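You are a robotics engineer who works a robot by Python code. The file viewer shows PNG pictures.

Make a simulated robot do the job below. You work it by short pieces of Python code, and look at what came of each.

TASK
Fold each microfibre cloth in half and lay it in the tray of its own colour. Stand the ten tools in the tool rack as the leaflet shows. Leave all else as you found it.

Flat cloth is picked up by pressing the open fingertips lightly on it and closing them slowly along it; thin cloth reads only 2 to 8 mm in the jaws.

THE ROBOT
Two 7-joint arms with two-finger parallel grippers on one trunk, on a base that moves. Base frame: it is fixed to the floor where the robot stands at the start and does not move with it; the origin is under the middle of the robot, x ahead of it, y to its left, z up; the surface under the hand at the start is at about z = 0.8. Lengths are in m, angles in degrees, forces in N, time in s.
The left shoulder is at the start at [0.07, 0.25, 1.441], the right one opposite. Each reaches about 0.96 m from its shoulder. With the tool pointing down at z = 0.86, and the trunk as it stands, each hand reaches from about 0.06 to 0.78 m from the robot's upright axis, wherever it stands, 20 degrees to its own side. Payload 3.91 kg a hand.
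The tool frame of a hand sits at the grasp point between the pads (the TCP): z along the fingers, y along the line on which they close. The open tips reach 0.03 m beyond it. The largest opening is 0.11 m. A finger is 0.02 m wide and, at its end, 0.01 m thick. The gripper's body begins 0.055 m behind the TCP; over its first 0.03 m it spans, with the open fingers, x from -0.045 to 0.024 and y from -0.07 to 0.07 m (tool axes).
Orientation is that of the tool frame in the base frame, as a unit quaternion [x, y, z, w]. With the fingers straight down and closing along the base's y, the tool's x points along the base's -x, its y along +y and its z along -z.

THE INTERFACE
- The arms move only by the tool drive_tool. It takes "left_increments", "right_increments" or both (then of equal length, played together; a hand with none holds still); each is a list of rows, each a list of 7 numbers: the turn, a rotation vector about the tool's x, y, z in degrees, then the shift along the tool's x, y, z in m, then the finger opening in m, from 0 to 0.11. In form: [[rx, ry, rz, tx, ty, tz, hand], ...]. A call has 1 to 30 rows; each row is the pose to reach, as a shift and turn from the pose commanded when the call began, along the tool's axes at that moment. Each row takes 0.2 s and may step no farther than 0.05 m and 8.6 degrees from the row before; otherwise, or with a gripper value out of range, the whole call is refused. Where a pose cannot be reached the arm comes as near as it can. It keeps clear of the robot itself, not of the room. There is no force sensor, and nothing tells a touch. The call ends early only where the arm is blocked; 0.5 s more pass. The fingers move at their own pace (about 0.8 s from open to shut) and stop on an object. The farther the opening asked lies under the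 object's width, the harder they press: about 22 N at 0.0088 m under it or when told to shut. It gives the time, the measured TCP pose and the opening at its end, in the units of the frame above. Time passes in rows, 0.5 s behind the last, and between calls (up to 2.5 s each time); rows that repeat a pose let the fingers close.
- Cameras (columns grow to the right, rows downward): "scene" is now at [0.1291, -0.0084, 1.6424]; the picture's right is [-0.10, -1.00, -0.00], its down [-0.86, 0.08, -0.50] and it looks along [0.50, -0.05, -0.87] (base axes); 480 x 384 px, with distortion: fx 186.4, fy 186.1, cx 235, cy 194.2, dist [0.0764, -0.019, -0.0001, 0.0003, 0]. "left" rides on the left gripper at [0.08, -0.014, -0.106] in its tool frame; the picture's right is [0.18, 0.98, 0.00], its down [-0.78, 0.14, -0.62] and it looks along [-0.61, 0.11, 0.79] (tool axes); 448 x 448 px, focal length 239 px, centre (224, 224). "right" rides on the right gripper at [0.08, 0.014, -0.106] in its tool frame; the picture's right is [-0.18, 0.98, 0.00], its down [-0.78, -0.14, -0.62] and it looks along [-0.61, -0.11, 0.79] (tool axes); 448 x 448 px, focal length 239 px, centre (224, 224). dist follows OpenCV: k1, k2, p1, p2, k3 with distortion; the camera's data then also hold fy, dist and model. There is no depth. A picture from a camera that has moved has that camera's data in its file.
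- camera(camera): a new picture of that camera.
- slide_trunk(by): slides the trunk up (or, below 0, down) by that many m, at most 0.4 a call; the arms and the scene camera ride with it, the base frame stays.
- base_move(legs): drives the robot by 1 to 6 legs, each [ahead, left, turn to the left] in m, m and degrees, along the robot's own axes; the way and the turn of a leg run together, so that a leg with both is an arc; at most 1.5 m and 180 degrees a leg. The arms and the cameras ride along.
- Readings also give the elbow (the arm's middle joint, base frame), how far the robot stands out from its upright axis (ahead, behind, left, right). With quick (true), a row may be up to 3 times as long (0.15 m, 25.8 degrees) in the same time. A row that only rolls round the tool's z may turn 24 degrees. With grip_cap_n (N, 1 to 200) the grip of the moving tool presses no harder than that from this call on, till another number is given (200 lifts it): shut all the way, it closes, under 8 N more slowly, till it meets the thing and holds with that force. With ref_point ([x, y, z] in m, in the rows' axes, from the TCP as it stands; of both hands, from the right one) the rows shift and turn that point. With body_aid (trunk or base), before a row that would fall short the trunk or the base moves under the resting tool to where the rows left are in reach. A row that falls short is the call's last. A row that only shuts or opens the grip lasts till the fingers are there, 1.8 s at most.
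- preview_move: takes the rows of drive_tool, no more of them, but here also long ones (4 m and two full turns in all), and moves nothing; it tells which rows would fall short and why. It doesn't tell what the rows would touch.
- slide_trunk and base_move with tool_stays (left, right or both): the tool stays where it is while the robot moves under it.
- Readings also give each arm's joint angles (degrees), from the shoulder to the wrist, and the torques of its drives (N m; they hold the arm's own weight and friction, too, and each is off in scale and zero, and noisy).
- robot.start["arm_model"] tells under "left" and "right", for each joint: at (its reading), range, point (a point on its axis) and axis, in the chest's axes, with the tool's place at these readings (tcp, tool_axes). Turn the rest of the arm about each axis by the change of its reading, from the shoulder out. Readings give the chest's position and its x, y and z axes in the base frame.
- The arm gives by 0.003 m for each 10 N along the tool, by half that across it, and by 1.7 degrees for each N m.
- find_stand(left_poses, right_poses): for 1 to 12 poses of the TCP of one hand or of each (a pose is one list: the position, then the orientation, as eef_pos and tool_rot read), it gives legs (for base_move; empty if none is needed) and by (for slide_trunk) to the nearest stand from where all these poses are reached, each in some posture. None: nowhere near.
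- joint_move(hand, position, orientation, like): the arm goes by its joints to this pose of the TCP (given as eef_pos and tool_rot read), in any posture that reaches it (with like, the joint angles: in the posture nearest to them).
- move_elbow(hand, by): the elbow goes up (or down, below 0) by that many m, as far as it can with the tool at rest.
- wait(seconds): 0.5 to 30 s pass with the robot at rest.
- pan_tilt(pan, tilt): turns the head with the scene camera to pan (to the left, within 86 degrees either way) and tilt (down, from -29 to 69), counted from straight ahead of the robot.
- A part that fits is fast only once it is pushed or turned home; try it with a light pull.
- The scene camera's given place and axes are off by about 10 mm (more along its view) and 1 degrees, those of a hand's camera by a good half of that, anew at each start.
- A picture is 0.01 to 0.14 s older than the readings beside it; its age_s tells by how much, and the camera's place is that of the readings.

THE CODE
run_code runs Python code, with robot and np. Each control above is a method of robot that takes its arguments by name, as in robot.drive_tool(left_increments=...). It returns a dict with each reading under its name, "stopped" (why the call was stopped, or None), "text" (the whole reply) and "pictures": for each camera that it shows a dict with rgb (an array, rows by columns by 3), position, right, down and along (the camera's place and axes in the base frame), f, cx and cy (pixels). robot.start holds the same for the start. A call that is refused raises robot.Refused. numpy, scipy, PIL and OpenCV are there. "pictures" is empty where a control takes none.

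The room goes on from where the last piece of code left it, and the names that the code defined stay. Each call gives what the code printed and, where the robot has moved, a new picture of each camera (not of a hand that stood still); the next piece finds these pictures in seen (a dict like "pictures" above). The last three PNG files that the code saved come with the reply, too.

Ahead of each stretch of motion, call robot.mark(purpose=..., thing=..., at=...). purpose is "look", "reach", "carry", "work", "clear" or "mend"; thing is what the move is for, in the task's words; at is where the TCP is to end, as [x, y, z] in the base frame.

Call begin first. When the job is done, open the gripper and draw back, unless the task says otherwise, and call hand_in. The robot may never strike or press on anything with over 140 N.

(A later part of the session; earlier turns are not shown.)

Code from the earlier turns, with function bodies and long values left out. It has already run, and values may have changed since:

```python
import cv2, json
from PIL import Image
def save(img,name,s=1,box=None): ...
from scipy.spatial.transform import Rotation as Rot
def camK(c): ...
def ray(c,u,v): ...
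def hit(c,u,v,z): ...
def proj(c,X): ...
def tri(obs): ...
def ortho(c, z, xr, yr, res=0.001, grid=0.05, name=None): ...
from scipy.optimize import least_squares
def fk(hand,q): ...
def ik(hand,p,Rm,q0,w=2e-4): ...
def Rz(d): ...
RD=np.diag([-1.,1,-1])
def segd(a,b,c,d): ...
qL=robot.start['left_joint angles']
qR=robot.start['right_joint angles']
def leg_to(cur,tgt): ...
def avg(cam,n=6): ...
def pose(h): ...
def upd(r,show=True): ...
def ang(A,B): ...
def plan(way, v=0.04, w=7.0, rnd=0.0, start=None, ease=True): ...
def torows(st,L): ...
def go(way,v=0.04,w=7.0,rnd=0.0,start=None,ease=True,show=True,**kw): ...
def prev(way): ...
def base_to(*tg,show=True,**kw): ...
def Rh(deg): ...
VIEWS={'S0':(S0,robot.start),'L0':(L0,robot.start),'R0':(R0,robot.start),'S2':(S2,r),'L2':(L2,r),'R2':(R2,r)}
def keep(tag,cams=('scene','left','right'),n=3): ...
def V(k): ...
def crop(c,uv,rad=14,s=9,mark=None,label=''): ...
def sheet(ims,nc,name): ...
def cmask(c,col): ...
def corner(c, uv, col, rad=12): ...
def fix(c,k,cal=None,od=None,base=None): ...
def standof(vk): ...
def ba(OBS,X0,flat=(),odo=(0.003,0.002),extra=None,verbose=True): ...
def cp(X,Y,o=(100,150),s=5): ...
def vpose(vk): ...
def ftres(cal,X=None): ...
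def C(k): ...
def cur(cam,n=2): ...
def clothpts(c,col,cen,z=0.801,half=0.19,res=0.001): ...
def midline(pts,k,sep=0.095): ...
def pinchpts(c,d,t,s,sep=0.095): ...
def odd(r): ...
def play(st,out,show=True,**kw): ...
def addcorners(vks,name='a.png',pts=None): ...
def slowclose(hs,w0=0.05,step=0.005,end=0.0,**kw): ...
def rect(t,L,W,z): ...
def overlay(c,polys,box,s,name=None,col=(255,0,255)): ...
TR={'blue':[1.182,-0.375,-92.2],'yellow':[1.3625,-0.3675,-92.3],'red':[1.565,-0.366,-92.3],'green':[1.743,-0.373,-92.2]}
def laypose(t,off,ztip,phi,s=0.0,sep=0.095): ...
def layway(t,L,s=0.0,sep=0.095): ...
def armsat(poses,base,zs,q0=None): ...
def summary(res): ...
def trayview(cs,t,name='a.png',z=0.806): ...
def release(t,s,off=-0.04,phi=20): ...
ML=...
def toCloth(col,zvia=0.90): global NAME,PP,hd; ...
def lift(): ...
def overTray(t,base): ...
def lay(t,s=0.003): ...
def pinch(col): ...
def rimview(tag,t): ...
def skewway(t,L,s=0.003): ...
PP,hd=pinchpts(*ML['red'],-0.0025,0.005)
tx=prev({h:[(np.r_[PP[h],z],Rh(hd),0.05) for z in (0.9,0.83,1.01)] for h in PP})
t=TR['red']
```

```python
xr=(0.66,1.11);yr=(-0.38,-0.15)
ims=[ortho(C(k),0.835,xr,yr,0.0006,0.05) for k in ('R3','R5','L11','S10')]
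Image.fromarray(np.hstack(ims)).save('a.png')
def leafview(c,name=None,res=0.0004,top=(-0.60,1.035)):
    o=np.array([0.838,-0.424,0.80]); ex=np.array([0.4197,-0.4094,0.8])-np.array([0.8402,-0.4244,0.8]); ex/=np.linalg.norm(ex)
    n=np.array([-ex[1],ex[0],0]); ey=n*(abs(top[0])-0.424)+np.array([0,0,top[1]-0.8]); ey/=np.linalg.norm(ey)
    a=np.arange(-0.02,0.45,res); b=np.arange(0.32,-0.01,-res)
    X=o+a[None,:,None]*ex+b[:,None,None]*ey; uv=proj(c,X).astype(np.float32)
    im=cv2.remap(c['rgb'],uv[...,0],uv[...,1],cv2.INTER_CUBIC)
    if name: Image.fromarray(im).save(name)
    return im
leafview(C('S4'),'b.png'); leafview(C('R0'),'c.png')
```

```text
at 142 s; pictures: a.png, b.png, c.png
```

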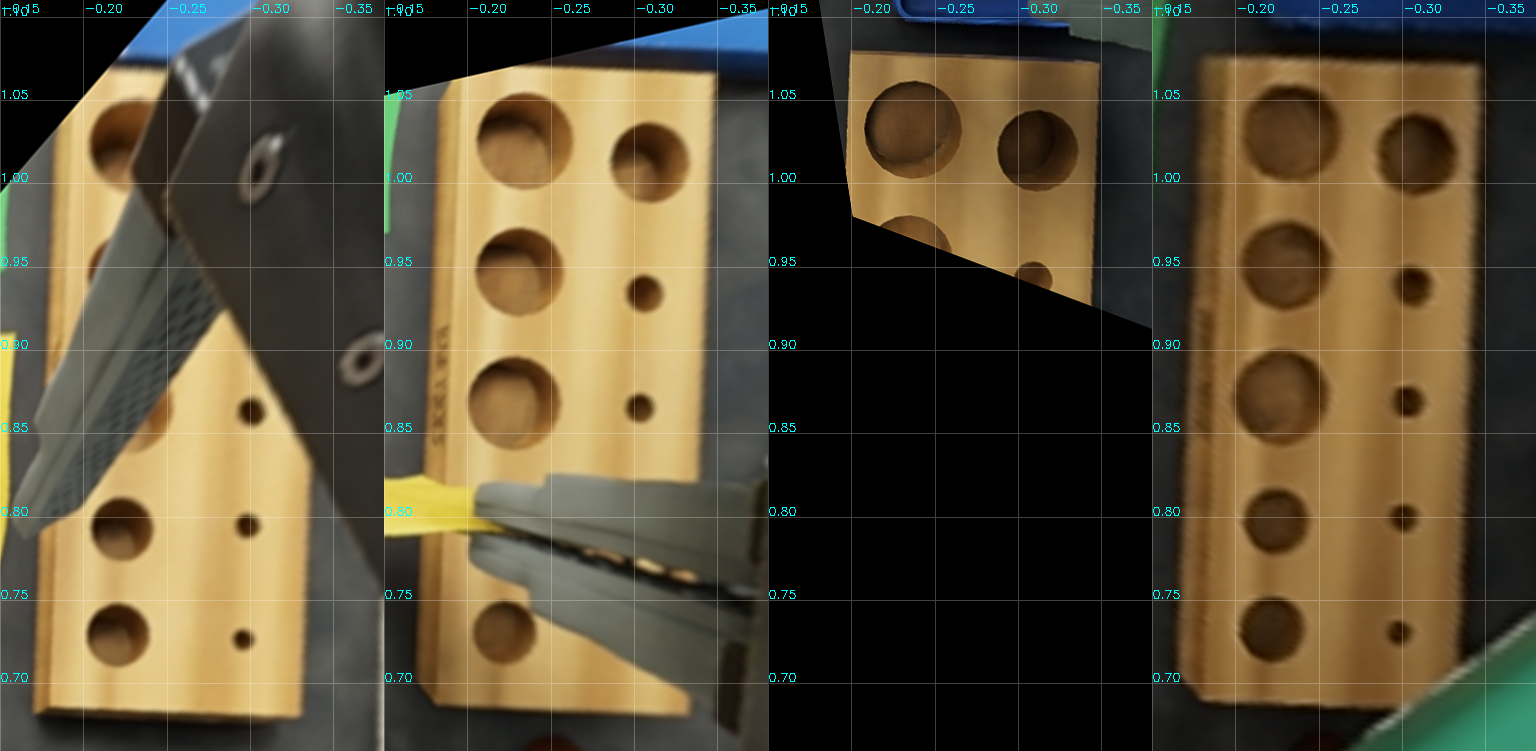

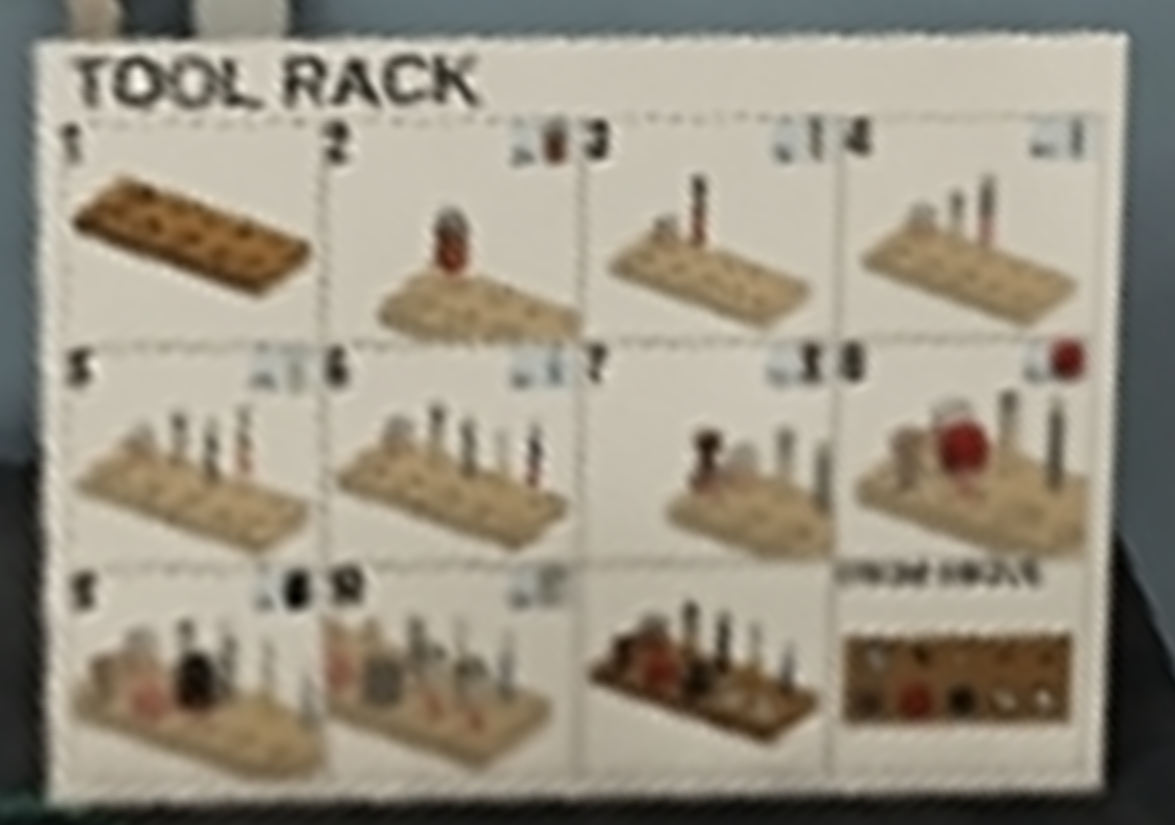

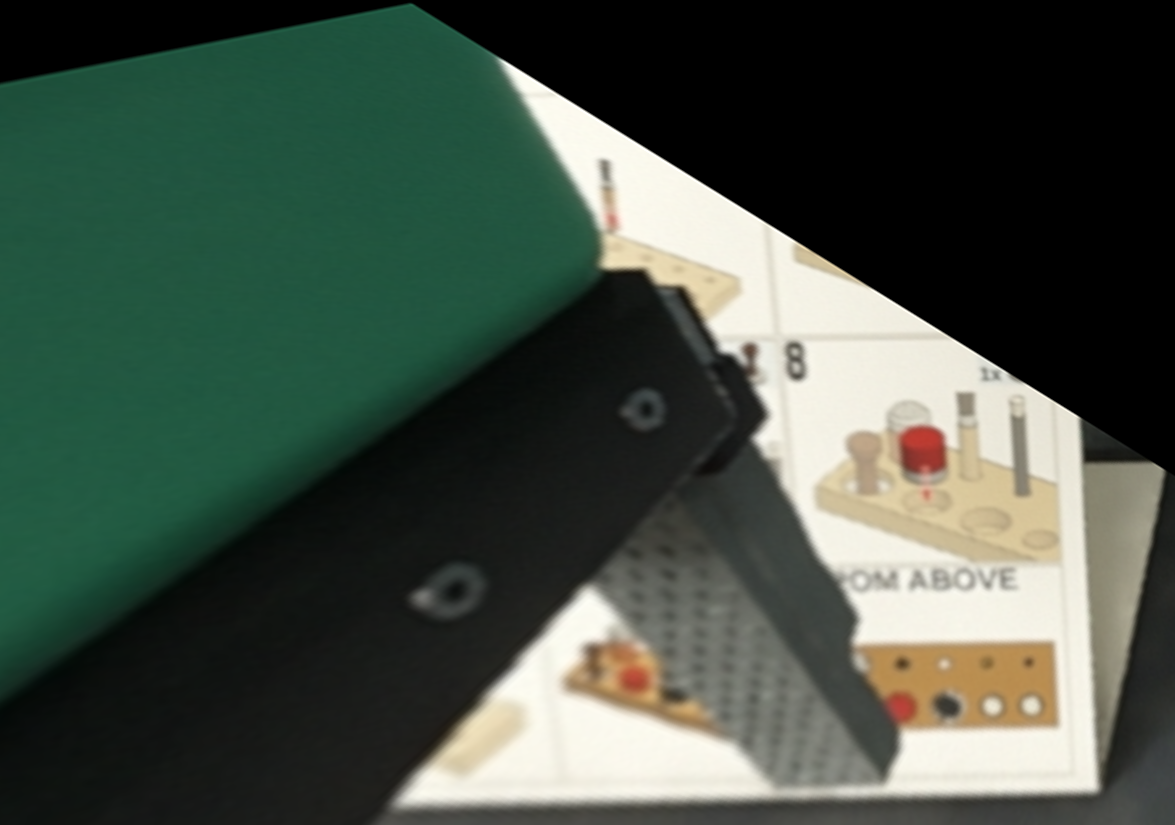

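```python
from scipy.ndimage import map_coordinates, gaussian_filter
def edge_search(c,uv,nrm,k=3.0,sig=0.6,wid=1):
    if '_g' not in c: c['_g']=np.stack([gaussian_filter(c['rgb'][...,i].astype(float),sig) for i in range(3)],-1)
    g=c['_g']; ts=np.arange(-k-0.5,k+0.51,0.25); tg=np.stack([-nrm[:,1],nrm[:,0]],1); val=0
    for o in np.arange(-wid,wid+0.1):
        q=uv[:,None]+nrm[:,None]*ts[None,:,None]+tg[:,None]*o*0.7
        val=val+np.stack([map_coordinates(g[...,i],[q[...,1],q[...,0]],order=1,mode='nearest') for i in range(3)],-1)/(2*wid+1)
    gr=np.linalg.norm(val[:,4:]-val[:,:-4],axis=2); tt=ts[2:-2]
    gw=gr*np.exp(-0.5*(tt/(1.2*k))**2); j=gw.argmax(1); pk=gr[np.arange(len(j)),j]
    off=np.array([ (lambda w,t:(w*t).sum()/max(w.sum(),1e-9))(np.clip(gr[i,max(0,j[i]-4):j[i]+5]-0.7*pk[i],0,None),tt[max(0,j[i]-4):j[i]+5]) for i in range(len(j))])
    return off,pk,(j>0)&(j<len(tt)-1)
def gripmask(vk):
    # rough outline of the hand in its own picture
    r=VIEWS[vk][1]; h={'L':'left','R':'right'}[vk[0]]; p,R=vpose(vk); c=C(vk); m=np.zeros((448,448),np.uint8); o=r[h+'_opening']/2
    for sg in (1,-1):
        pts=[[x,sg*(o+y),z] for x in (-0.011,0.011) for y,z in ((-0.001,0.032),(0.012,0.032),(0.022,-0.055),(-0.001,-0.055))]
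        cv2.fillConvexPoly(m,cv2.convexHull(proj(c,p+np.array(pts)@R.T).round().astype(np.int32)),1)
    poly=np.array([[0,290],[60,232],[375,270],[448,330],[448,448],[0,448]]) if vk[0]=='L' else np.array([[0,335],[70,282],[395,245],[448,300],[448,448],[0,448]])
    cv2.fillPoly(m,[poly],1); return m>0
def basis(a):
    a=a/np.linalg.norm(a); u=np.cross(a,[0,0,1] if abs(a[2])<0.9 else [1,0,0]); u/=np.linalg.norm(u); return a,u,np.cross(a,u)
def circ(cen,r,a=(0,0,1),n=28,arc=None):
    a,u,v=basis(np.array(a,float)); th=np.linspace(0,2*np.pi,n,endpoint=False)
    P_=np.array(cen)+r*(np.cos(th)[:,None]*u+np.sin(th)[:,None]*v); T=-np.sin(th)[:,None]*u+np.cos(th)[:,None]*v
    return P_,T
def sil(p0,p1,r,cam,n=10,r1=None):
    p0=np.array(p0,float);p1=np.array(p1,float); a=(p1-p0)/np.linalg.norm(p1-p0); e=cam-p0; e=e-(e@a)*a; D=np.linalg.norm(e); e/=D; f=np.cross(a,e)
    t=np.linspace(0,1,n)[:,None]; out=[]
    rr=r if r1 is None else r+(r1-r)*t
    for sg in (1,-1): out.append(p0+(p1-p0)*t+rr*(e*(r/D)+sg*f*np.sqrt(1-(r/D)**2)))
    return np.vstack(out),np.tile(a,(2*n,1))
def cat(*a): return np.vstack([x[0] for x in a]),np.vstack([x[1] for x in a])
def fitmodel(model,x0,cams,sig0,ks=(4,2.5,1.5),minpk=8,shift=0.0007,verbose=True,masks=None):
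    # cams: {name:camera}; model(x,name,campos)->(points,tangents); each view may slip by ~shift
    x0=np.array(x0,float); nx=len(x0); names=list(cams); x=np.r_[x0,np.zeros(3*len(names))]
    for k in ks:
        data=[]
        for i,nm in enumerate(names):
            c=cams[nm]; P_,T=model(x[:nx],nm,c['position']); P_=P_+x[nx+3*i:nx+3*i+3]; uv=proj(c,P_); tg=proj(c,P_+T*1e-4)-uv
            tg/=np.linalg.norm(tg,axis=1)[:,None]+1e-12; nr=np.stack([-tg[:,1],tg[:,0]],1); H,W=c['rgb'].shape[:2]
            ok=(uv[:,0]>3)&(uv[:,0]<W-4)&(uv[:,1]>3)&(uv[:,1]<H-4)
            if masks and nm in masks:
                q=np.clip(uv.round().astype(int),0,[W-1,H-1]); ok&=~masks[nm][q[:,1],q[:,0]]
            off,pk,good=edge_search(c,uv,nr,k if nm[0]!='S' else max(1.2,k/2)); ok&=good&(pk>minpk)
            data.append((ok,nr,uv+nr*off[:,None]))
        def f(y,det=False):
            o=[]
            for i,(nm,(ok,nr,q)) in enumerate(zip(names,data)):
                c=cams[nm]; P_,_=model(y[:nx],nm,c['position']); o.append((((proj(c,P_+y[nx+3*i:nx+3*i+3])-q)*nr).sum(1))[ok]/0.5)
            if det: return o
            return np.concatenate(o+[(y[:nx]-x0)/sig0,y[nx:]/shift*2])
        x=least_squares(f,x,loss='soft_l1',x_scale=np.r_[np.minimum(sig0,0.002*np.ones(nx)),np.full(3*len(names),0.001)]).x
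    if verbose: print({nm:(len(e),round(float(np.median(abs(e))*0.5),2) if len(e) else None,(x[nx+3*i:nx+3*i+3]*1000).round(1).tolist()) for i,(nm,e) in enumerate(zip(names,f(x,True)))})
    return x[:nx]
H0=np.array([[1.029,-0.236,0.029],[0.950,-0.232,0.0265],[0.871,-0.228,0.0278],[0.796,-0.224,0.019],[0.731,-0.222,0.019],[1.016,-0.31,0.024],[0.938,-0.307,0.0115],[0.868,-0.303,0.009],[0.798,-0.30,0.0085],[0.729,-0.297,0.007]])
def rackmodel(x,nm,cp_):
    return cat(*[circ([x[1+3*i],x[2+3*i],x[0]],x[3+3*i],n=24 if H0[i,2]>0.015 else 12) for i in range(10)])
vs=['R3','R5','L11','L3','R6','L10','S10','S11']
xr_=fitmodel(rackmodel,np.r_[0.832,H0.ravel()],{k:C(k) for k in vs},0.01,ks=(5,3,2,1.5),shift=0.0003,masks={k:gripmask(k) for k in vs if k[0]!='S'})
print(xr_[0]);HOLES=xr_[1:].reshape(-1,3);print(HOLES)
pl=[rackmodel(xr_,'',None)[0]]
overlay(C('R5'),pl,(140,100,448,260),4,'a.png');overlay(C('L11'),pl,(0,0,200,230),4,'b.png');overlay(C('R3'),pl,(190,140,448,280),4,'c.png')
```

```text
{'R3': (88, 0.13, [0.1, 1.1, -0.1]), 'R5': (136, 0.16, [-1.6, -0.8, 0.0]), 'L11': (62, 0.27, [0.8, -1.2, 0.1]), 'L3': (53, 0.25, [0.3, 0.6, -0.2]), 'R6': (105, 0.2, [0.0, 0.5, -0.6]), 'L10': (15, 0.28, [-0.2, -0.1, 0.3]), 'S10': (192, 0.09, [-0.1, -0.0, 0.0]), 'S11': (192, 0.09, [-0.0, -0.1, 0.0])}
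0.829779049743896
[[ 1.03   -0.2365  0.0297]
 [ 0.9504 -0.2336  0.0269]
 [ 0.8704 -0.2299  0.0284]
 [ 0.7954 -0.2269  0.0192]
 [ 0.7305 -0.2244  0.0192]
 [ 1.0171 -0.313   0.0245]
 [ 0.9376 -0.3101  0.0112]
 [ 0.8675 -0.3069  0.0086]
 [ 0.7976 -0.3039  0.007 ]
 [ 0.728  -0.3012  0.006 ]]
at 142 s; pictures: a.png, b.png, c.png
```

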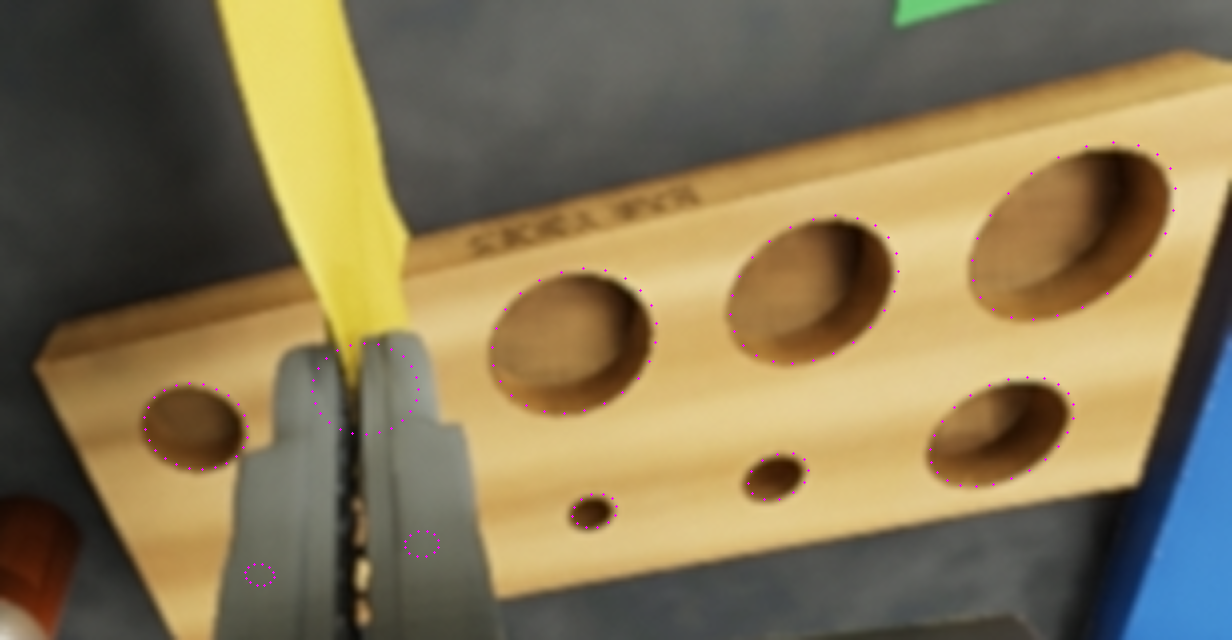

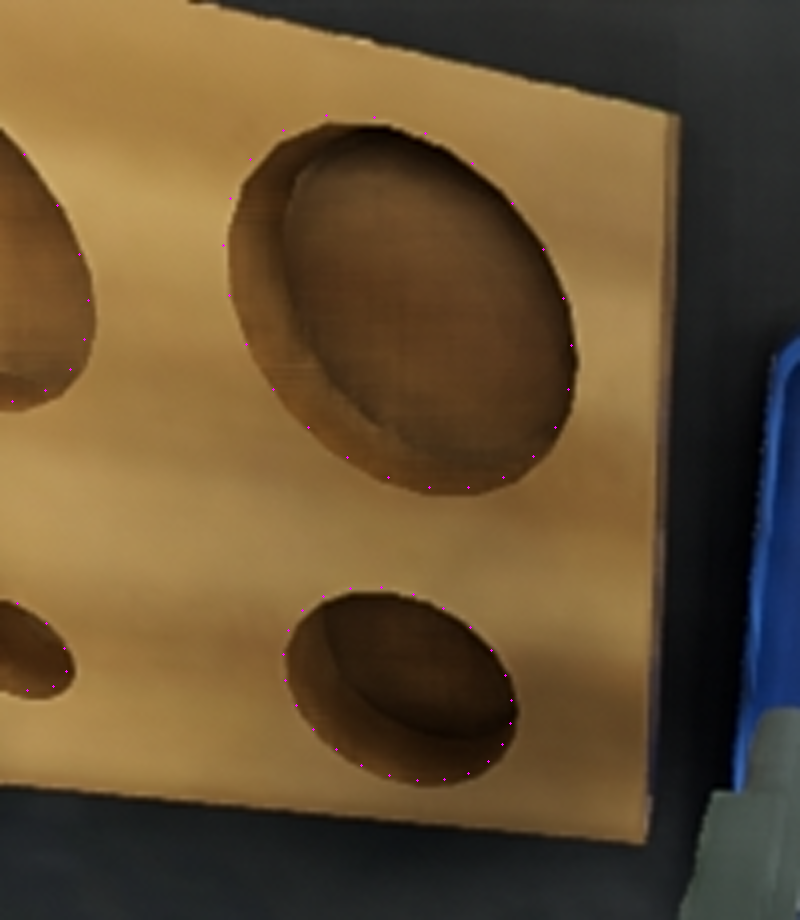

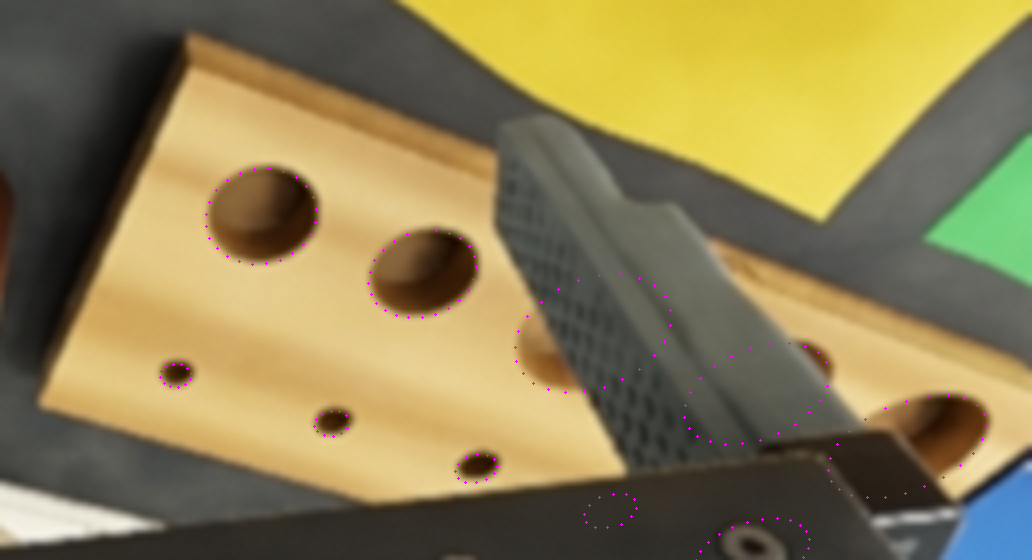

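```python
RZ=0.830
q=lambda X,Y:cp(X,Y,(0,0),2.5)
for nm,a,b in (('black',q(555,158),(78,109)),('blue',q(535,290),(123,124)),('wood',q(522,398),(163,138)),('yellow',q(510,479),(201,152)),('blacktip',q(152,70),(79,211)),('yeltip',q(225,437),(176,236)),('bluetip',q(228,234),(114.5,210))):
    print(nm,tri([(C('L0'),*a),(C('R2'),*b)]))
save(V('L0')['rgb'],'a.png',6,(40,0,260,220))
save(V('R2')['rgb'],'b.png',6,(50,85,280,260))
save(V('R5')['rgb'],'c.png',5,(0,0,200,290))
```

```text
black (array([0.4282, 0.0858, 0.8226]), [0.0003, 0.0003])
blue (array([0.4783, 0.0862, 0.8214]), [0.0008, 0.0008])
wood (array([0.5273, 0.0882, 0.8263]), [0.0013, 0.0013])
yellow (array([0.5753, 0.0879, 0.8247]), [0.0005, 0.0005])
blacktip (array([ 0.4293, -0.0659,  0.8225]), [0.0002, 0.0002])
yeltip (array([ 0.5786, -0.0613,  0.8236]), [0.0002, 0.0002])
bluetip (array([ 0.48  , -0.0455,  0.8227]), [0.001, 0.001])
at 142 s; pictures: a.png, b.png, c.png
```

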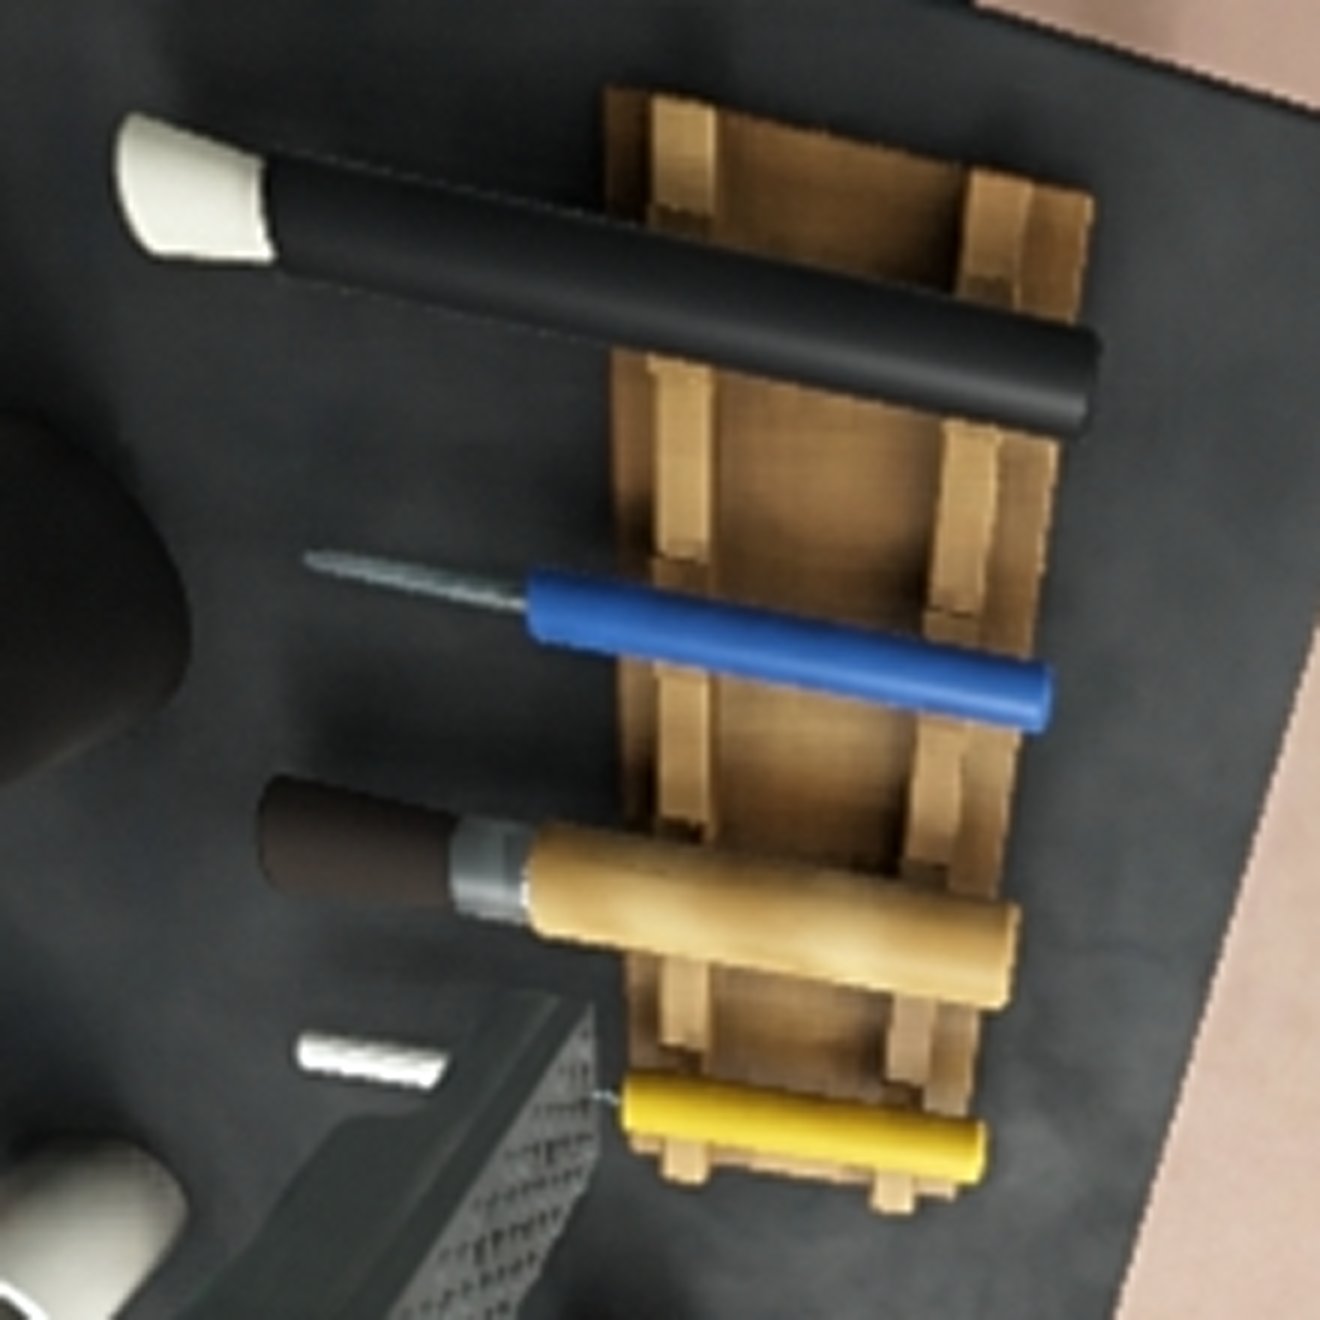

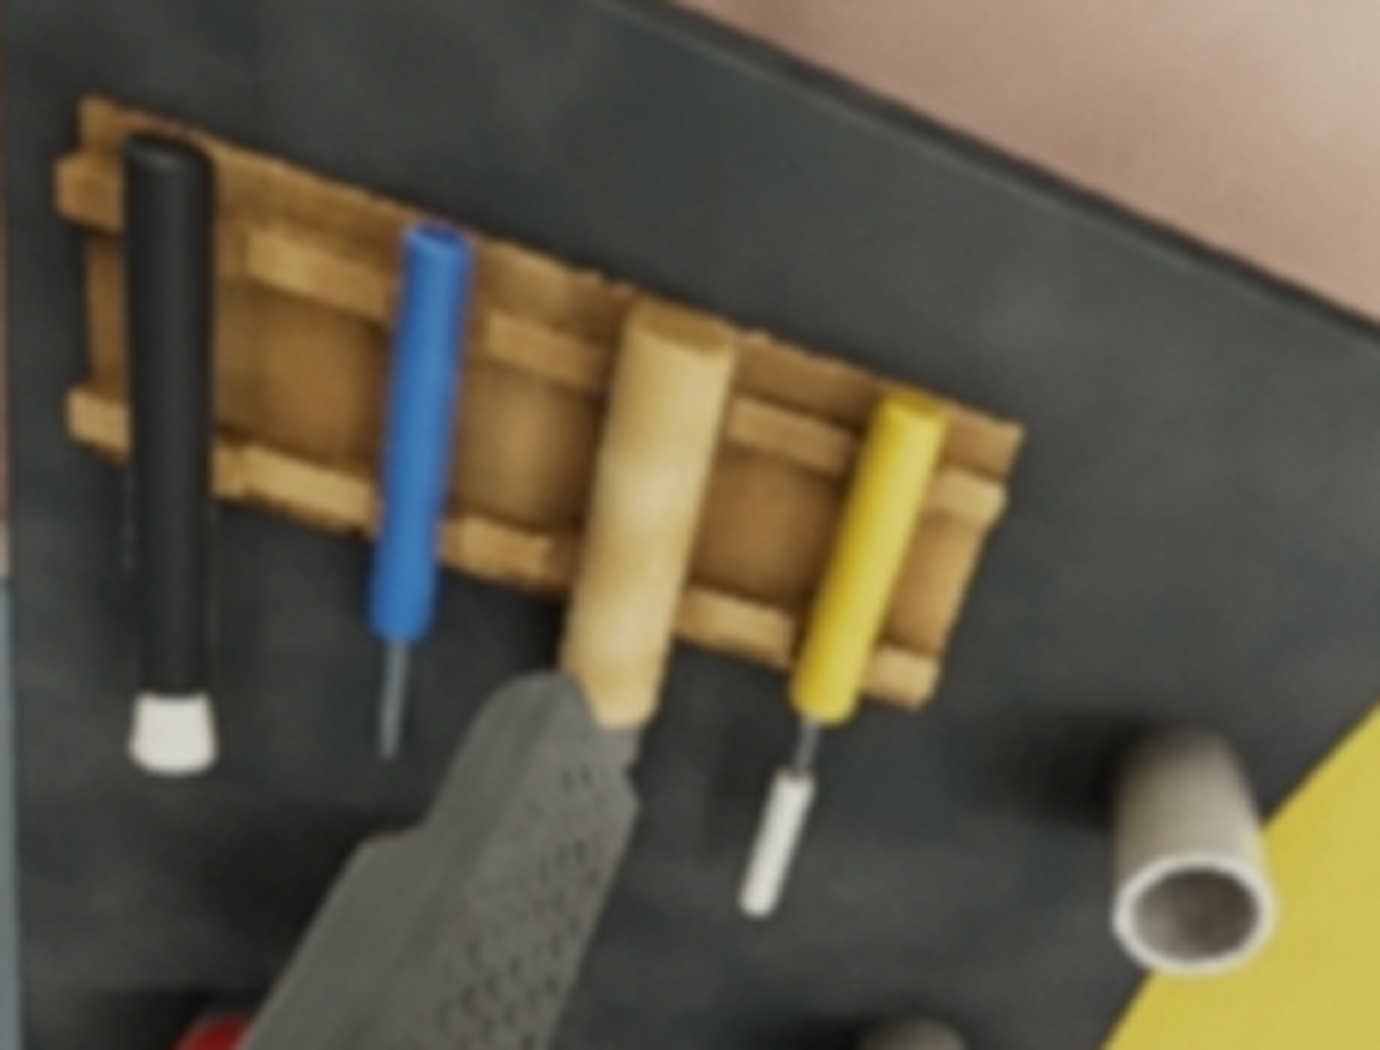

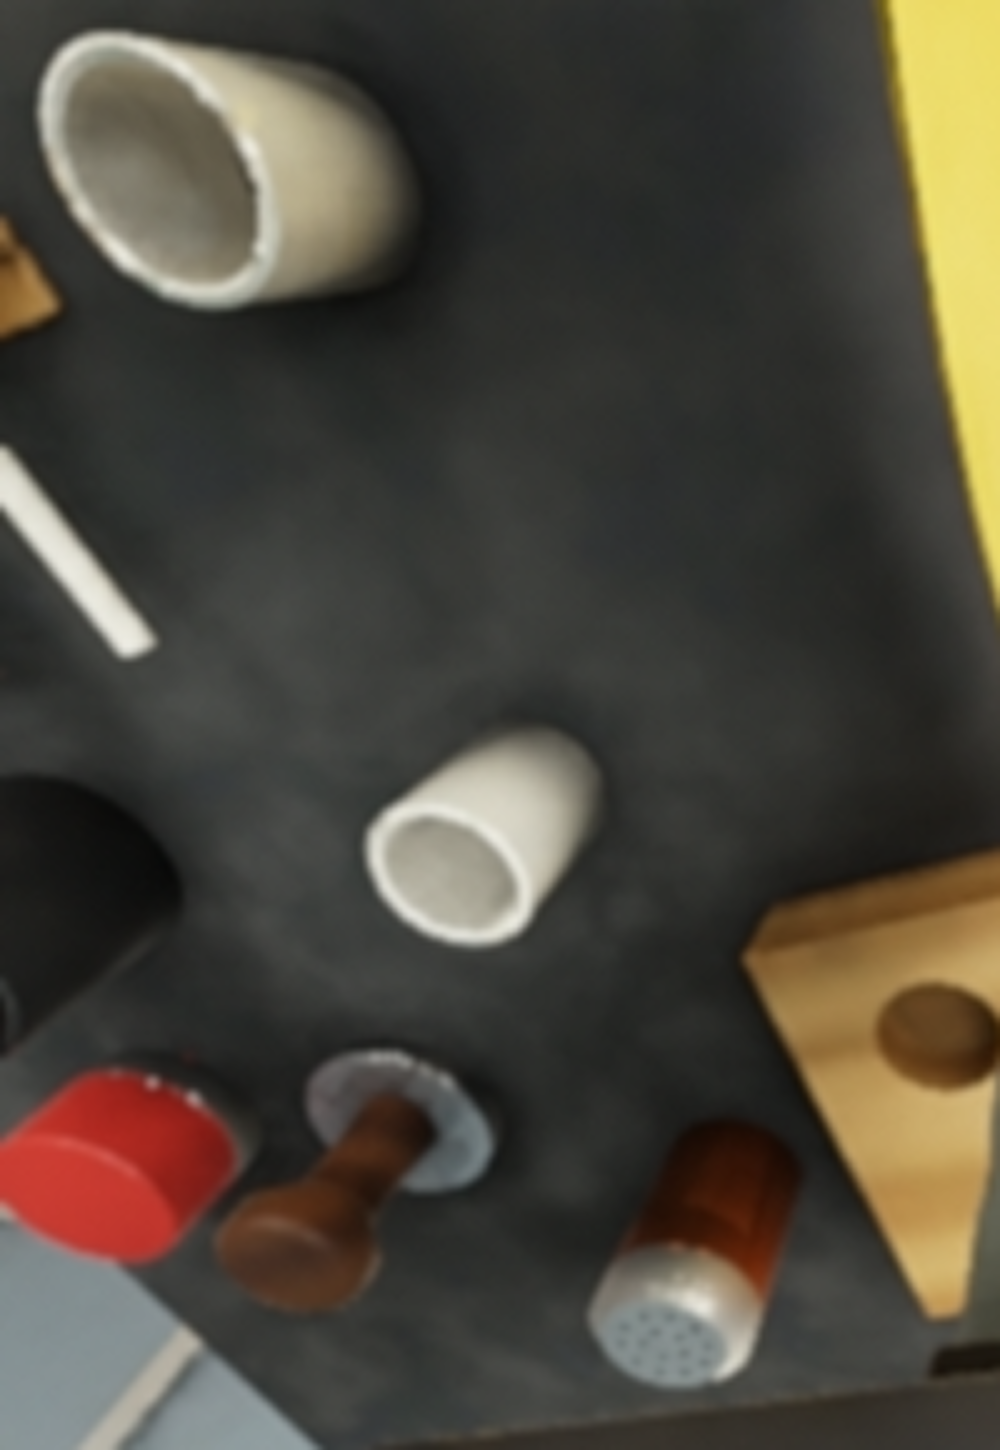

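```python
def MK(vs): return {k:gripmask(k) for k in vs if k[0]!='S'}
LY={'black':[0.4282,0.4293,0.8225,0.0075,0.086,-0.042],'blue':[0.4783,0.4795,0.822,0.005,0.086,-0.008],'wood':[0.5275,0.529,0.826,0.010,0.087,-0.008],'yellow':[0.576,0.578,0.823,0.006,0.087,0.007]}
def lymodel(x,nm,cp_):
    p0=np.array([x[0],x[4],x[2]]);p1=np.array([x[1],x[5],x[2]]); a=(p1-p0)/np.linalg.norm(p1-p0)
    parts=[sil(p0+a*0.004,p1-a*0.004,x[3],cp_,14)]
    for p in (p0,p1):
        P_,T=circ(p,x[3],a,16); e=cp_-p; e=e-(e@a)*a; e/=np.linalg.norm(e); k=np.argsort(-(P_-p)@e)[:4]; parts.append((P_[k],T[k]))
    return cat(*parts)
vs=['L0','R2','L5','S5','S3']
for k in LY:
    LY[k]=fitmodel(lymodel,LY[k],{v:C(v) for v in vs},0.004,ks=(3,2,1.5),shift=0.0003,masks=MK(vs),minpk=6); print(k,LY[k])
pl=[lymodel(x,'',C('L0')['position'])[0] for x in LY.values()]
overlay(C('L0'),pl,(40,0,260,220),5,'a.png')
# standing tools: top rim by triangulation
for nm,obs in (('tube2',[('R2',cp(1193,912,(50,85),6)),('R5',cp(160,172,(0,0),5)),('L5',(87,167))]),('tube1',[('R5',cp(450,875,(0,0),5)),('L0',q(90,553)),('R3',(215,102))]),
               ('shaker',[('R5',cp(665,1345,(0,0),5)),('R3',cp(343,365))]),('tamper',[('R0',q(722,560)),('R3',(92,156)),('R5',cp(295,1262,(0,0),5))]),
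               ('red',[('R0',q(757,385)),('R3',(22,97)),('R5',cp(75,1200,(0,0),5))]),('cup',[('R0',q(952,452)),('S5',cp(1205,665,(160,160),6))])):
    print(nm,tri([(C(v),*uv) for v,uv in obs]))
# cradle
for nm,a,b in (('rail far, end top',cp(653,95,(40,0),6),cp(70,405,(50,85),6)),('rail near, end top',cp(1032,183,(40,0),6),cp(60,160,(50,85),6)),('plate',cp(1093,192,(40,0),6),cp(85,97,(50,85),6)),('rail far other end',cp(665,1180,(40,0),6),cp(922,708,(50,85),6))):
    print(nm,tri([(C('L0'),*a),(C('R2'),*b)]))
```

```text
{'L0': (36, 0.31, [0.3, -0.1, 0.0]), 'R2': (33, 0.31, [-0.3, 1.9, -0.0]), 'L5': (0, None, [0.0, 0.0, 0.0]), 'S5': (11, 0.4, [0.0, -0.0, 0.0]), 'S3': (7, 0.31, [-0.0, -0.0, 0.0])}
black [ 0.4291  0.4301  0.825   0.0078  0.0861 -0.0416]
{'L0': (36, 0.38, [0.2, -0.1, 0.0]), 'R2': (36, 0.29, [-0.1, 1.4, -0.0]), 'L5': (0, None, [-0.0, -0.0, -0.0]), 'S5': (17, 0.2, [-0.0, -0.0, 0.0]), 'S3': (15, 0.2, [-0.0, -0.0, 0.0])}
blue [ 0.4786  0.4796  0.8247  0.0056  0.0872 -0.0064]
{'L0': (35, 0.22, [0.2, -0.1, 0.0]), 'R2': (32, 0.25, [-0.4, 0.3, -0.0]), 'L5': (0, None, [-0.0, -0.0, -0.0]), 'S5': (25, 0.25, [0.0, -0.0, -0.0]), 'S3': (24, 0.27, [-0.0, -0.0, 0.0])}
wood [ 0.528   0.5287  0.8275  0.0106  0.0878 -0.0074]
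{'L0': (36, 0.34, [1.0, 0.1, 0.1]), 'R2': (36, 0.37, [-0.8, 0.1, -0.0]), 'L5': (22, 0.27, [0.2, -0.1, -0.1]), 'S5': (36, 0.17, [-0.1, -0.1, 0.0]), 'S3': (36, 0.25, [-0.1, -0.0, 0.0])}
yellow [0.5777 0.5783 0.8223 0.0065 0.0876 0.0072]
tube2 (array([0.6756, 0.0037, 0.855 ]), [0.0004, 0.0008, 0.0005])
tube1 (array([ 0.6418, -0.127 ,  0.8571]), [0.0021, 0.0021, 0.0003])
shaker (array([ 0.6282, -0.2704,  0.8852]), [0.0013, 0.0013])
tamper (array([ 0.5349, -0.2154,  0.8772]), [0.0004, 0.0006, 0.0009])
red (array([ 0.4556, -0.1912,  0.8498]), [0.0016, 0.0023, 0.0014])
cup (array([ 0.494 , -0.1094,  0.8708]), [0.0002, 0.0002])
rail far, end top (array([0.4035, 0.0141, 0.8113]), [0.0034, 0.0034])
rail near, end top (array([0.4046, 0.072 , 0.8151]), [0.0008, 0.0008])
plate (array([0.4037, 0.0816, 0.8037]), [0.0007, 0.0007])
rail far other end (array([0.6007, 0.0146, 0.8199]), [0.0007, 0.0007])
at 142 s; pictures: a.png
```

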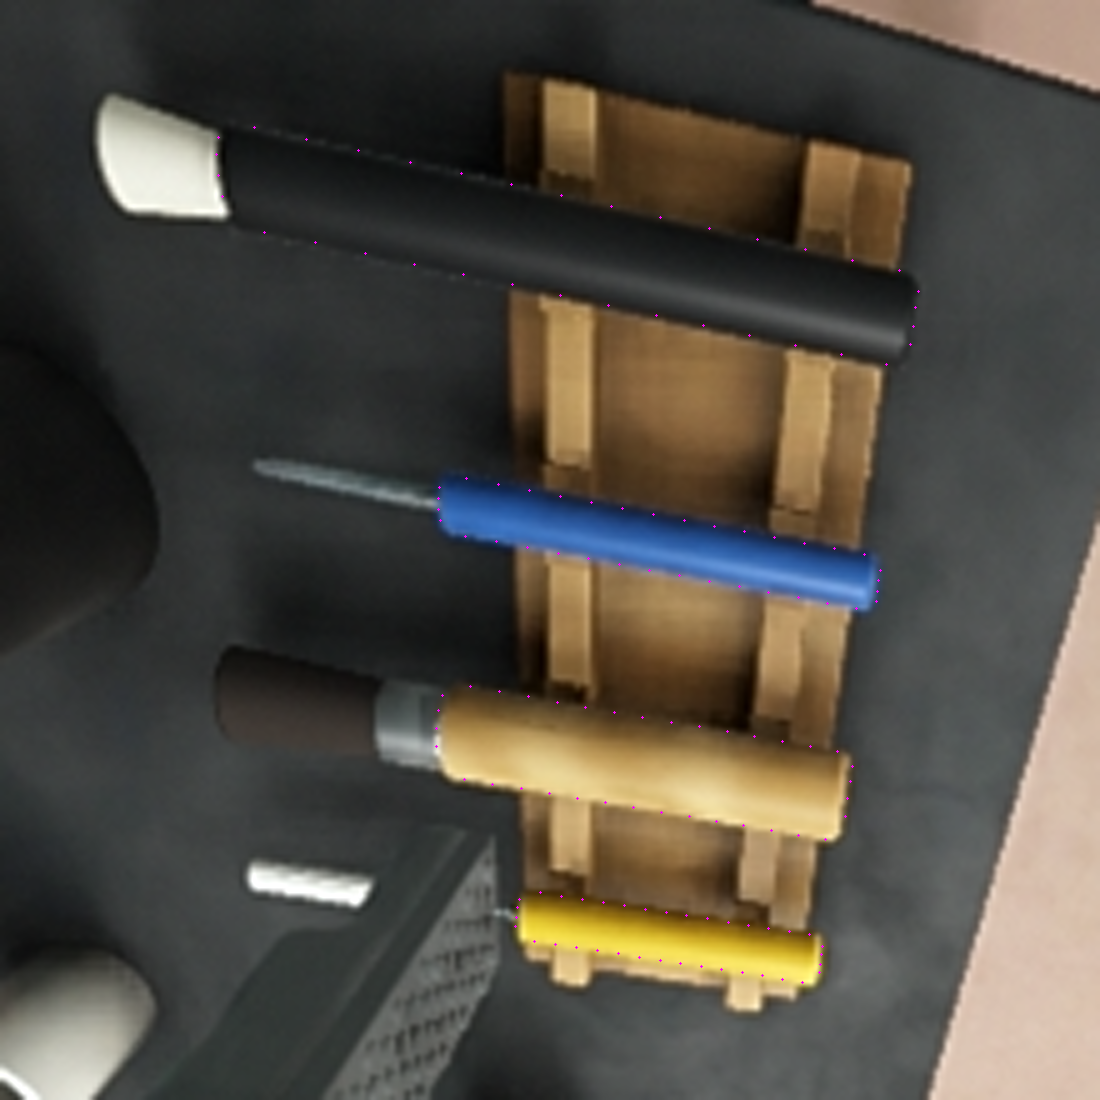

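```python
def Rt(az,tilt):
    # hand faces heading az (as the robot would); fingers tilted forward by tilt from straight down
    return Rz(az)@Rot.from_euler('y',-tilt,degrees=True).as_matrix()@RD
print(Rt(-90,50)[:,2],Rt(-90,-40)[:,2])
def tp(G,R,e=0.018): return (np.array(G)-e*R[:,2],R)
tasks={'pickblack':('right',tp([0.43,0.037,0.824],Rt(-89.5,-40))),'pickyellow':('right',tp([0.578,0.037,0.824],Rt(-89.5,-40))),
 'putwood':('right',tp([0.9376,-0.31,0.856],Rt(-62,50))),'putblue':('right',tp([0.728,-0.301,0.856],Rt(-70,50))),
 'Lshaker':('left',tp([0.628,-0.27,0.86],Rt(-115,22),0.005)),'Lshakerput':('left',tp([1.017,-0.313,0.866],Rt(-100,22),0.005)),
 'Ltamper':('left',tp([0.535,-0.215,0.865],Rt(-115,20),0.01)),'Rtamperput':('right',tp([1.03,-0.2365,0.88],Rt(-80,20),0.01)),
 'Rred':('right',tp([0.456,-0.19,0.835],Rt(-92,15),0.015)),'Rredput':('right',tp([0.95,-0.2336,0.85],Rt(-92,15),0.015)),
 'Lleaf':('left',(np.array([0.66,-0.42,1.05]),Rt(-95,40)))}
for base,zs in (([0.76,0.34,-92],1.30),([0.76,0.34,-92],1.40),([0.72,0.34,-92],1.36),([0.80,0.34,-100],1.36)):
    print(base,zs)
    for k,(h,ps) in tasks.items():
        a=armsat({h:ps},base,zs,{'left':qL,'right':qR})[h]
        print('  %-11s e %.3f %.1f reach %.3f'%(k,a['e'],a['eo'],a['reach']),a['q'].round(0),'elbow z %.2f'%(a['pts'][3][2]+zs))
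```

```text
[ 0.     -0.766  -0.6428] [-0.      0.6428 -0.766 ]
[0.76, 0.34, -92] 1.3
  pickblack   e 0.000 0.0 reach 0.497 [  20.   51.  -50.  106. -106.  111. -137.] elbow z 1.06
  pickyellow  e 0.000 0.0 reach 0.496 [  26.   35.  -59.  106. -106.  112. -120.] elbow z 1.00
  putwood     e 0.000 0.0 reach 0.650 [  72.   -5. -117.   71. -161.   44.  -87.] elbow z 1.17
  putblue     e 0.005 5.7 reach 0.555 [  79.   18. -122.   93. -161.   47.  -83.] elbow z 1.22
  Lshaker     e 0.000 0.0 reach 0.637 [ 52.   3. -76.  75.  35. -74.  46.] elbow z 1.06
  Lshakerput  e 0.000 0.0 reach 0.563 [ 44.  45. -62.  92.  46. -66.  37.] elbow z 1.09
  Ltamper     e 0.000 0.0 reach 0.656 [ 52.  -8. -79.  70.  33. -78.  52.] elbow z 1.06
  Rtamperput  e 0.010 2.5 reach 0.717 [  61.  -20.  -90.   55. -137.   72. -112.] elbow z 1.12
  Rred        e 0.000 0.0 reach 0.497 [  26.   47.  -48.  106. -141.   78. -135.] elbow z 1.05
  Rredput     e 0.000 0.0 reach 0.686 [  46.  -16.  -68.   60. -157.   87. -114.] elbow z 1.04
  Lleaf       e 0.000 0.0 reach 0.662 [ 67.   2. -70.  68.  28. -76.  59.] elbow z 1.15
[0.76, 0.34, -92] 1.4
  pickblack   e 0.000 0.0 reach 0.566 [  17.   44.  -53.   92. -114.  103. -145.] elbow z 1.12
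  pickyellow  e 0.000 0.0 reach 0.565 [  20.   30.  -57.   92. -118.  107. -131.] elbow z 1.07
  putwood     e 0.001 1.2 reach 0.703 [  71.  -19. -144.   54. -161.   32.  -62.] elbow z 1.27
  putblue     e 0.009 9.7 reach 0.617 [  19.   11.  -41.   78. -161.   38. -169.] elbow z 1.03
  Lshaker     e 0.000 0.0 reach 0.684 [ 47.  -0. -79.  61.  31. -62.  44.] elbow z 1.13
  Lshakerput  e 0.000 0.0 reach 0.614 [ 40.  40. -66.  80.  42. -55.  36.] elbow z 1.16
  Ltamper     e 0.000 0.0 reach 0.700 [ 46. -11. -82.  56.  30. -66.  50.] elbow z 1.13
  Rtamperput  e 0.022 5.2 reach 0.755 [  52.  -20.  -90.   47. -145.   61. -114.] elbow z 1.17
  Rred        e 0.000 0.0 reach 0.557 [  23.   42.  -52.   94. -146.   67. -137.] elbow z 1.12
  Rredput     e 0.000 0.0 reach 0.729 [  42.  -19.  -70.   44. -160.   73. -116.] elbow z 1.13
  Lleaf       e 0.000 0.0 reach 0.685 [ 61.   0. -74.  61.  23. -67.  61.] elbow z 1.21
[0.72, 0.34, -92] 1.36
  pickblack   e 0.000 0.0 reach 0.533 [  19.   43.  -53.   99. -112.  108. -137.] elbow z 1.08
  pickyellow  e 0.000 0.0 reach 0.543 [  21.   27.  -58.   96. -116.  111. -124.] elbow z 1.03
  putwood     e 0.000 0.0 reach 0.702 [  68.  -15. -125.   55. -161.   37.  -81.] elbow z 1.21
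  putblue     e 0.006 6.3 reach 0.603 [  84.   -2. -144.   82. -161.   44.  -56.] elbow z 1.30
  Lshaker     e 0.000 0.0 reach 0.643 [ 48.   7. -77.  73.  33. -67.  45.] elbow z 1.10
  Lshakerput  e 0.000 0.0 reach 0.595 [ 41.  45. -63.  85.  46. -57.  32.] elbow z 1.14
  Ltamper     e 0.000 0.0 reach 0.655 [ 47.  -4. -80.  70.  31. -73.  51.] elbow z 1.09
  Rtamperput  e 0.038 9.0 reach 0.767 [  55.  -20.  -90.   52. -143.   62. -112.] elbow z 1.15
  Rred        e 0.000 0.0 reach 0.529 [  25.   40.  -52.   99. -147.   75. -133.] elbow z 1.08
  Rredput     e 0.008 1.9 reach 0.736 [  54.  -20.  -90.   46. -138.   70. -106.] elbow z 1.15
  Lleaf       e 0.000 0.0 reach 0.654 [ 62.   6. -71.  70.  25. -71.  59.] elbow z 1.18
[0.8, 0.34, -100] 1.36
  pickblack   e 0.000 0.0 reach 0.569 [  25.   42.  -55.   91. -115.  111. -149.] elbow z 1.09
  pickyellow  e 0.000 0.0 reach 0.559 [  26.   29.  -62.   93. -115.  112. -133.] elbow z 1.04
  putwood     e 0.001 0.8 reach 0.688 [  76.  -20. -141.   59. -161.   31.  -66.] elbow z 1.25
  putblue     e 0.006 6.1 reach 0.609 [  37.   17.  -68.   81. -161.   40. -145.] elbow z 1.06
  Lshaker     e 0.000 0.0 reach 0.655 [ 48.   6. -76.  70.  31. -69.  51.] elbow z 1.10
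  Lshakerput  e 0.000 0.0 reach 0.563 [ 37.  49. -63.  92.  41. -60.  45.] elbow z 1.15
  Ltamper     e 0.000 0.0 reach 0.679 [ 49.  -7. -79.  63.  30. -72.  56.] elbow z 1.10
  Rtamperput  e 0.026 6.2 reach 0.738 [  53.  -20.  -90.   55. -144.   65. -117.] elbow z 1.14
  Rred        e 0.000 0.0 reach 0.564 [  30.   38.  -53.   92. -142.   71. -145.] elbow z 1.09
  Rredput     e 0.000 0.0 reach 0.714 [  45.  -20.  -76.   50. -154.   76. -118.] elbow z 1.10
  Lleaf       e 0.000 0.0 reach 0.660 [ 63.   7. -71.  68.  24. -74.  65.] elbow z 1.18
at 142 s; pictures: none, as the robot has not moved
```

```python
for base,zs in (([0.74,0.34,-92],1.30),([0.74,0.34,-92],1.36),([0.78,0.34,-85],1.33),([0.70,0.34,-78],1.33)):
    print(base,zs)
    for az in (-60,-45,-30):
        o=[]
        for i in (6,9):
            a=armsat({'right':tp([*HOLES[i,:2],0.856],Rt(az,50))},base,zs,{'right':[45,30,-70,80,-140,60,-120]})['right']
            o.append('e %.3f %.1f %s ez %.2f'%(a['e'],a['eo'],a['q'].round(0),a['pts'][3][2]+zs))
        print('  ',az,' | '.join(o))
    for k in ('pickblack','pickyellow','Lshaker','Ltamper','Rredput'):
        h,ps=tasks[k]; a=armsat({h:ps},base,zs,{'left':qL,'right':qR})[h]
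        print('   %-11s e %.3f %.1f reach %.3f'%(k,a['e'],a['eo'],a['reach']),a['q'].round(0),'elbow z %.2f'%(a['pts'][3][2]+zs))
```

```text
[0.74, 0.34, -92] 1.3
   -60 e 0.000 0.0 [  69.   -6. -113.   68. -161.   43.  -94.] ez 1.15 | e 0.002 2.6 [  38.   23.  -66.   92. -161.   46. -144.] ez 1.01
   -45 e 0.000 0.0 [  53.    0.  -85.   68. -156.   37. -141.] ez 1.06 | e 0.000 0.0 [  52.   28.  -84.   90. -148.   31. -148.] ez 1.08
   -30 e 0.000 0.0 [  58.    2.  -91.   65. -127.   26. -169.] ez 1.09 | e 0.000 0.0 [  77.   24. -120.   84. -139.    6. -138.] ez 1.21
   pickblack   e 0.000 0.0 reach 0.494 [  20.   49.  -50.  106. -106.  111. -134.] elbow z 1.05
   pickyellow  e 0.000 0.0 reach 0.499 [  26.   33.  -60.  105. -106.  112. -118.] elbow z 1.00
   Lshaker     e 0.000 0.0 reach 0.626 [ 51.   6. -76.  77.  35. -74.  46.] elbow z 1.05
   Ltamper     e 0.000 0.0 reach 0.642 [ 51.  -5. -78.  73.  33. -79.  52.] elbow z 1.06
   Rredput     e 0.000 0.0 reach 0.699 [  47.  -19.  -68.   56. -157.   86. -114.] elbow z 1.05
[0.74, 0.34, -92] 1.36
   -60 e 0.000 0.1 [  74.  -16. -136.   59. -161.   34.  -69.] ez 1.24 | e 0.003 3.6 [  23.   13.  -46.   84. -161.   42. -169.] ez 1.00
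   -45 e 0.000 0.0 [  49.   -3.  -86.   59. -158.   29. -141.] ez 1.10 | e 0.000 0.0 [  49.   25.  -86.   82. -152.   25. -147.] ez 1.12
   -30 e 0.000 0.0 [  59.   -2. -102.   55. -120.   15. -169.] ez 1.15 | e 0.000 0.0 [  70.   22. -119.   76. -148.    2. -134.] ez 1.22
   pickblack   e 0.000 0.0 reach 0.535 [  18.   45.  -52.   98. -111.  107. -140.] elbow z 1.09
   pickyellow  e 0.000 0.0 reach 0.540 [  21.   29.  -57.   97. -115.  110. -126.] elbow z 1.03
   Lshaker     e 0.000 0.0 reach 0.653 [ 48.   4. -78.  70.  33. -67.  45.] elbow z 1.10
   Ltamper     e 0.000 0.0 reach 0.668 [ 48.  -7. -80.  66.  31. -72.  51.] elbow z 1.10
   Rredput     e 0.000 0.0 reach 0.723 [  47.  -20.  -75.   47. -153.   76. -113.] elbow z 1.11
[0.78, 0.34, -85] 1.33
   -60 e 0.002 2.1 [  86.   -8. -144.   76. -161.   39.  -55.] ez 1.29 | e 0.002 2.1 [  15.   21.  -35.   96. -161.   47. -169.] ez 0.97
   -45 e 0.000 0.0 [  47.   13.  -80.   76. -161.   36. -139.] ez 1.07 | e 0.000 0.0 [  46.   40.  -81.   93. -153.   26. -144.] ez 1.11
   -30 e 0.000 0.0 [  57.   15.  -93.   73. -136.   22. -158.] ez 1.12 | e 0.000 0.0 [  70.   38. -115.   88. -146.    5. -139.] ez 1.21
   pickblack   e 0.000 0.0 reach 0.501 [  11.   60.  -48.  105. -104.  100. -139.] elbow z 1.12
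   pickyellow  e 0.000 0.0 reach 0.491 [  16.   42.  -52.  107. -108.  107. -123.] elbow z 1.04
   Lshaker     e 0.000 0.0 reach 0.687 [ 51.  -9. -79.  60.  34. -68.  41.] elbow z 1.09
   Ltamper     e 0.001 0.4 reach 0.705 [ 55. -20. -90.  54.  40. -68.  51.] elbow z 1.12
   Rredput     e 0.000 0.0 reach 0.659 [  42.   -5.  -65.   68. -158.   87. -112.] elbow z 1.04
[0.7, 0.34, -78] 1.33
   -60 e 0.000 0.0 [  78.   -2. -130.   72. -161.   45.  -68.] ez 1.23 | e 0.007 7.2 [  14.   20.  -33.   96. -161.   48. -167.] ez 0.97
   -45 e 0.002 1.9 [  59.   11.  -96.   72. -161.   36. -117.] ez 1.13 | e 0.000 0.0 [  38.   37.  -71.   95. -161.   34. -140.] ez 1.08
   -30 e 0.000 0.0 [  54.   13.  -87.   70. -144.   26. -151.] ez 1.10 | e 0.000 0.0 [  55.   41.  -93.   91. -142.   18. -152.] ez 1.15
   pickblack   e 0.000 0.0 reach 0.471 [   7.   59.  -48.  111. -103.   96. -128.] elbow z 1.12
   pickyellow  e 0.000 0.0 reach 0.482 [  14.   39.  -52.  109. -109.  104. -114.] elbow z 1.02
   Lshaker     e 0.000 0.0 reach 0.673 [ 51.  -7. -80.  65.  36. -67.  35.] elbow z 1.08
   Ltamper     e 0.000 0.0 reach 0.679 [ 49. -16. -83.  63.  33. -72.  43.] elbow z 1.08
   Rredput     e 0.000 0.0 reach 0.686 [  45.   -9.  -64.   60. -158.   86. -107.] elbow z 1.06
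at 142 s; pictures: none, as the robot has not moved
```

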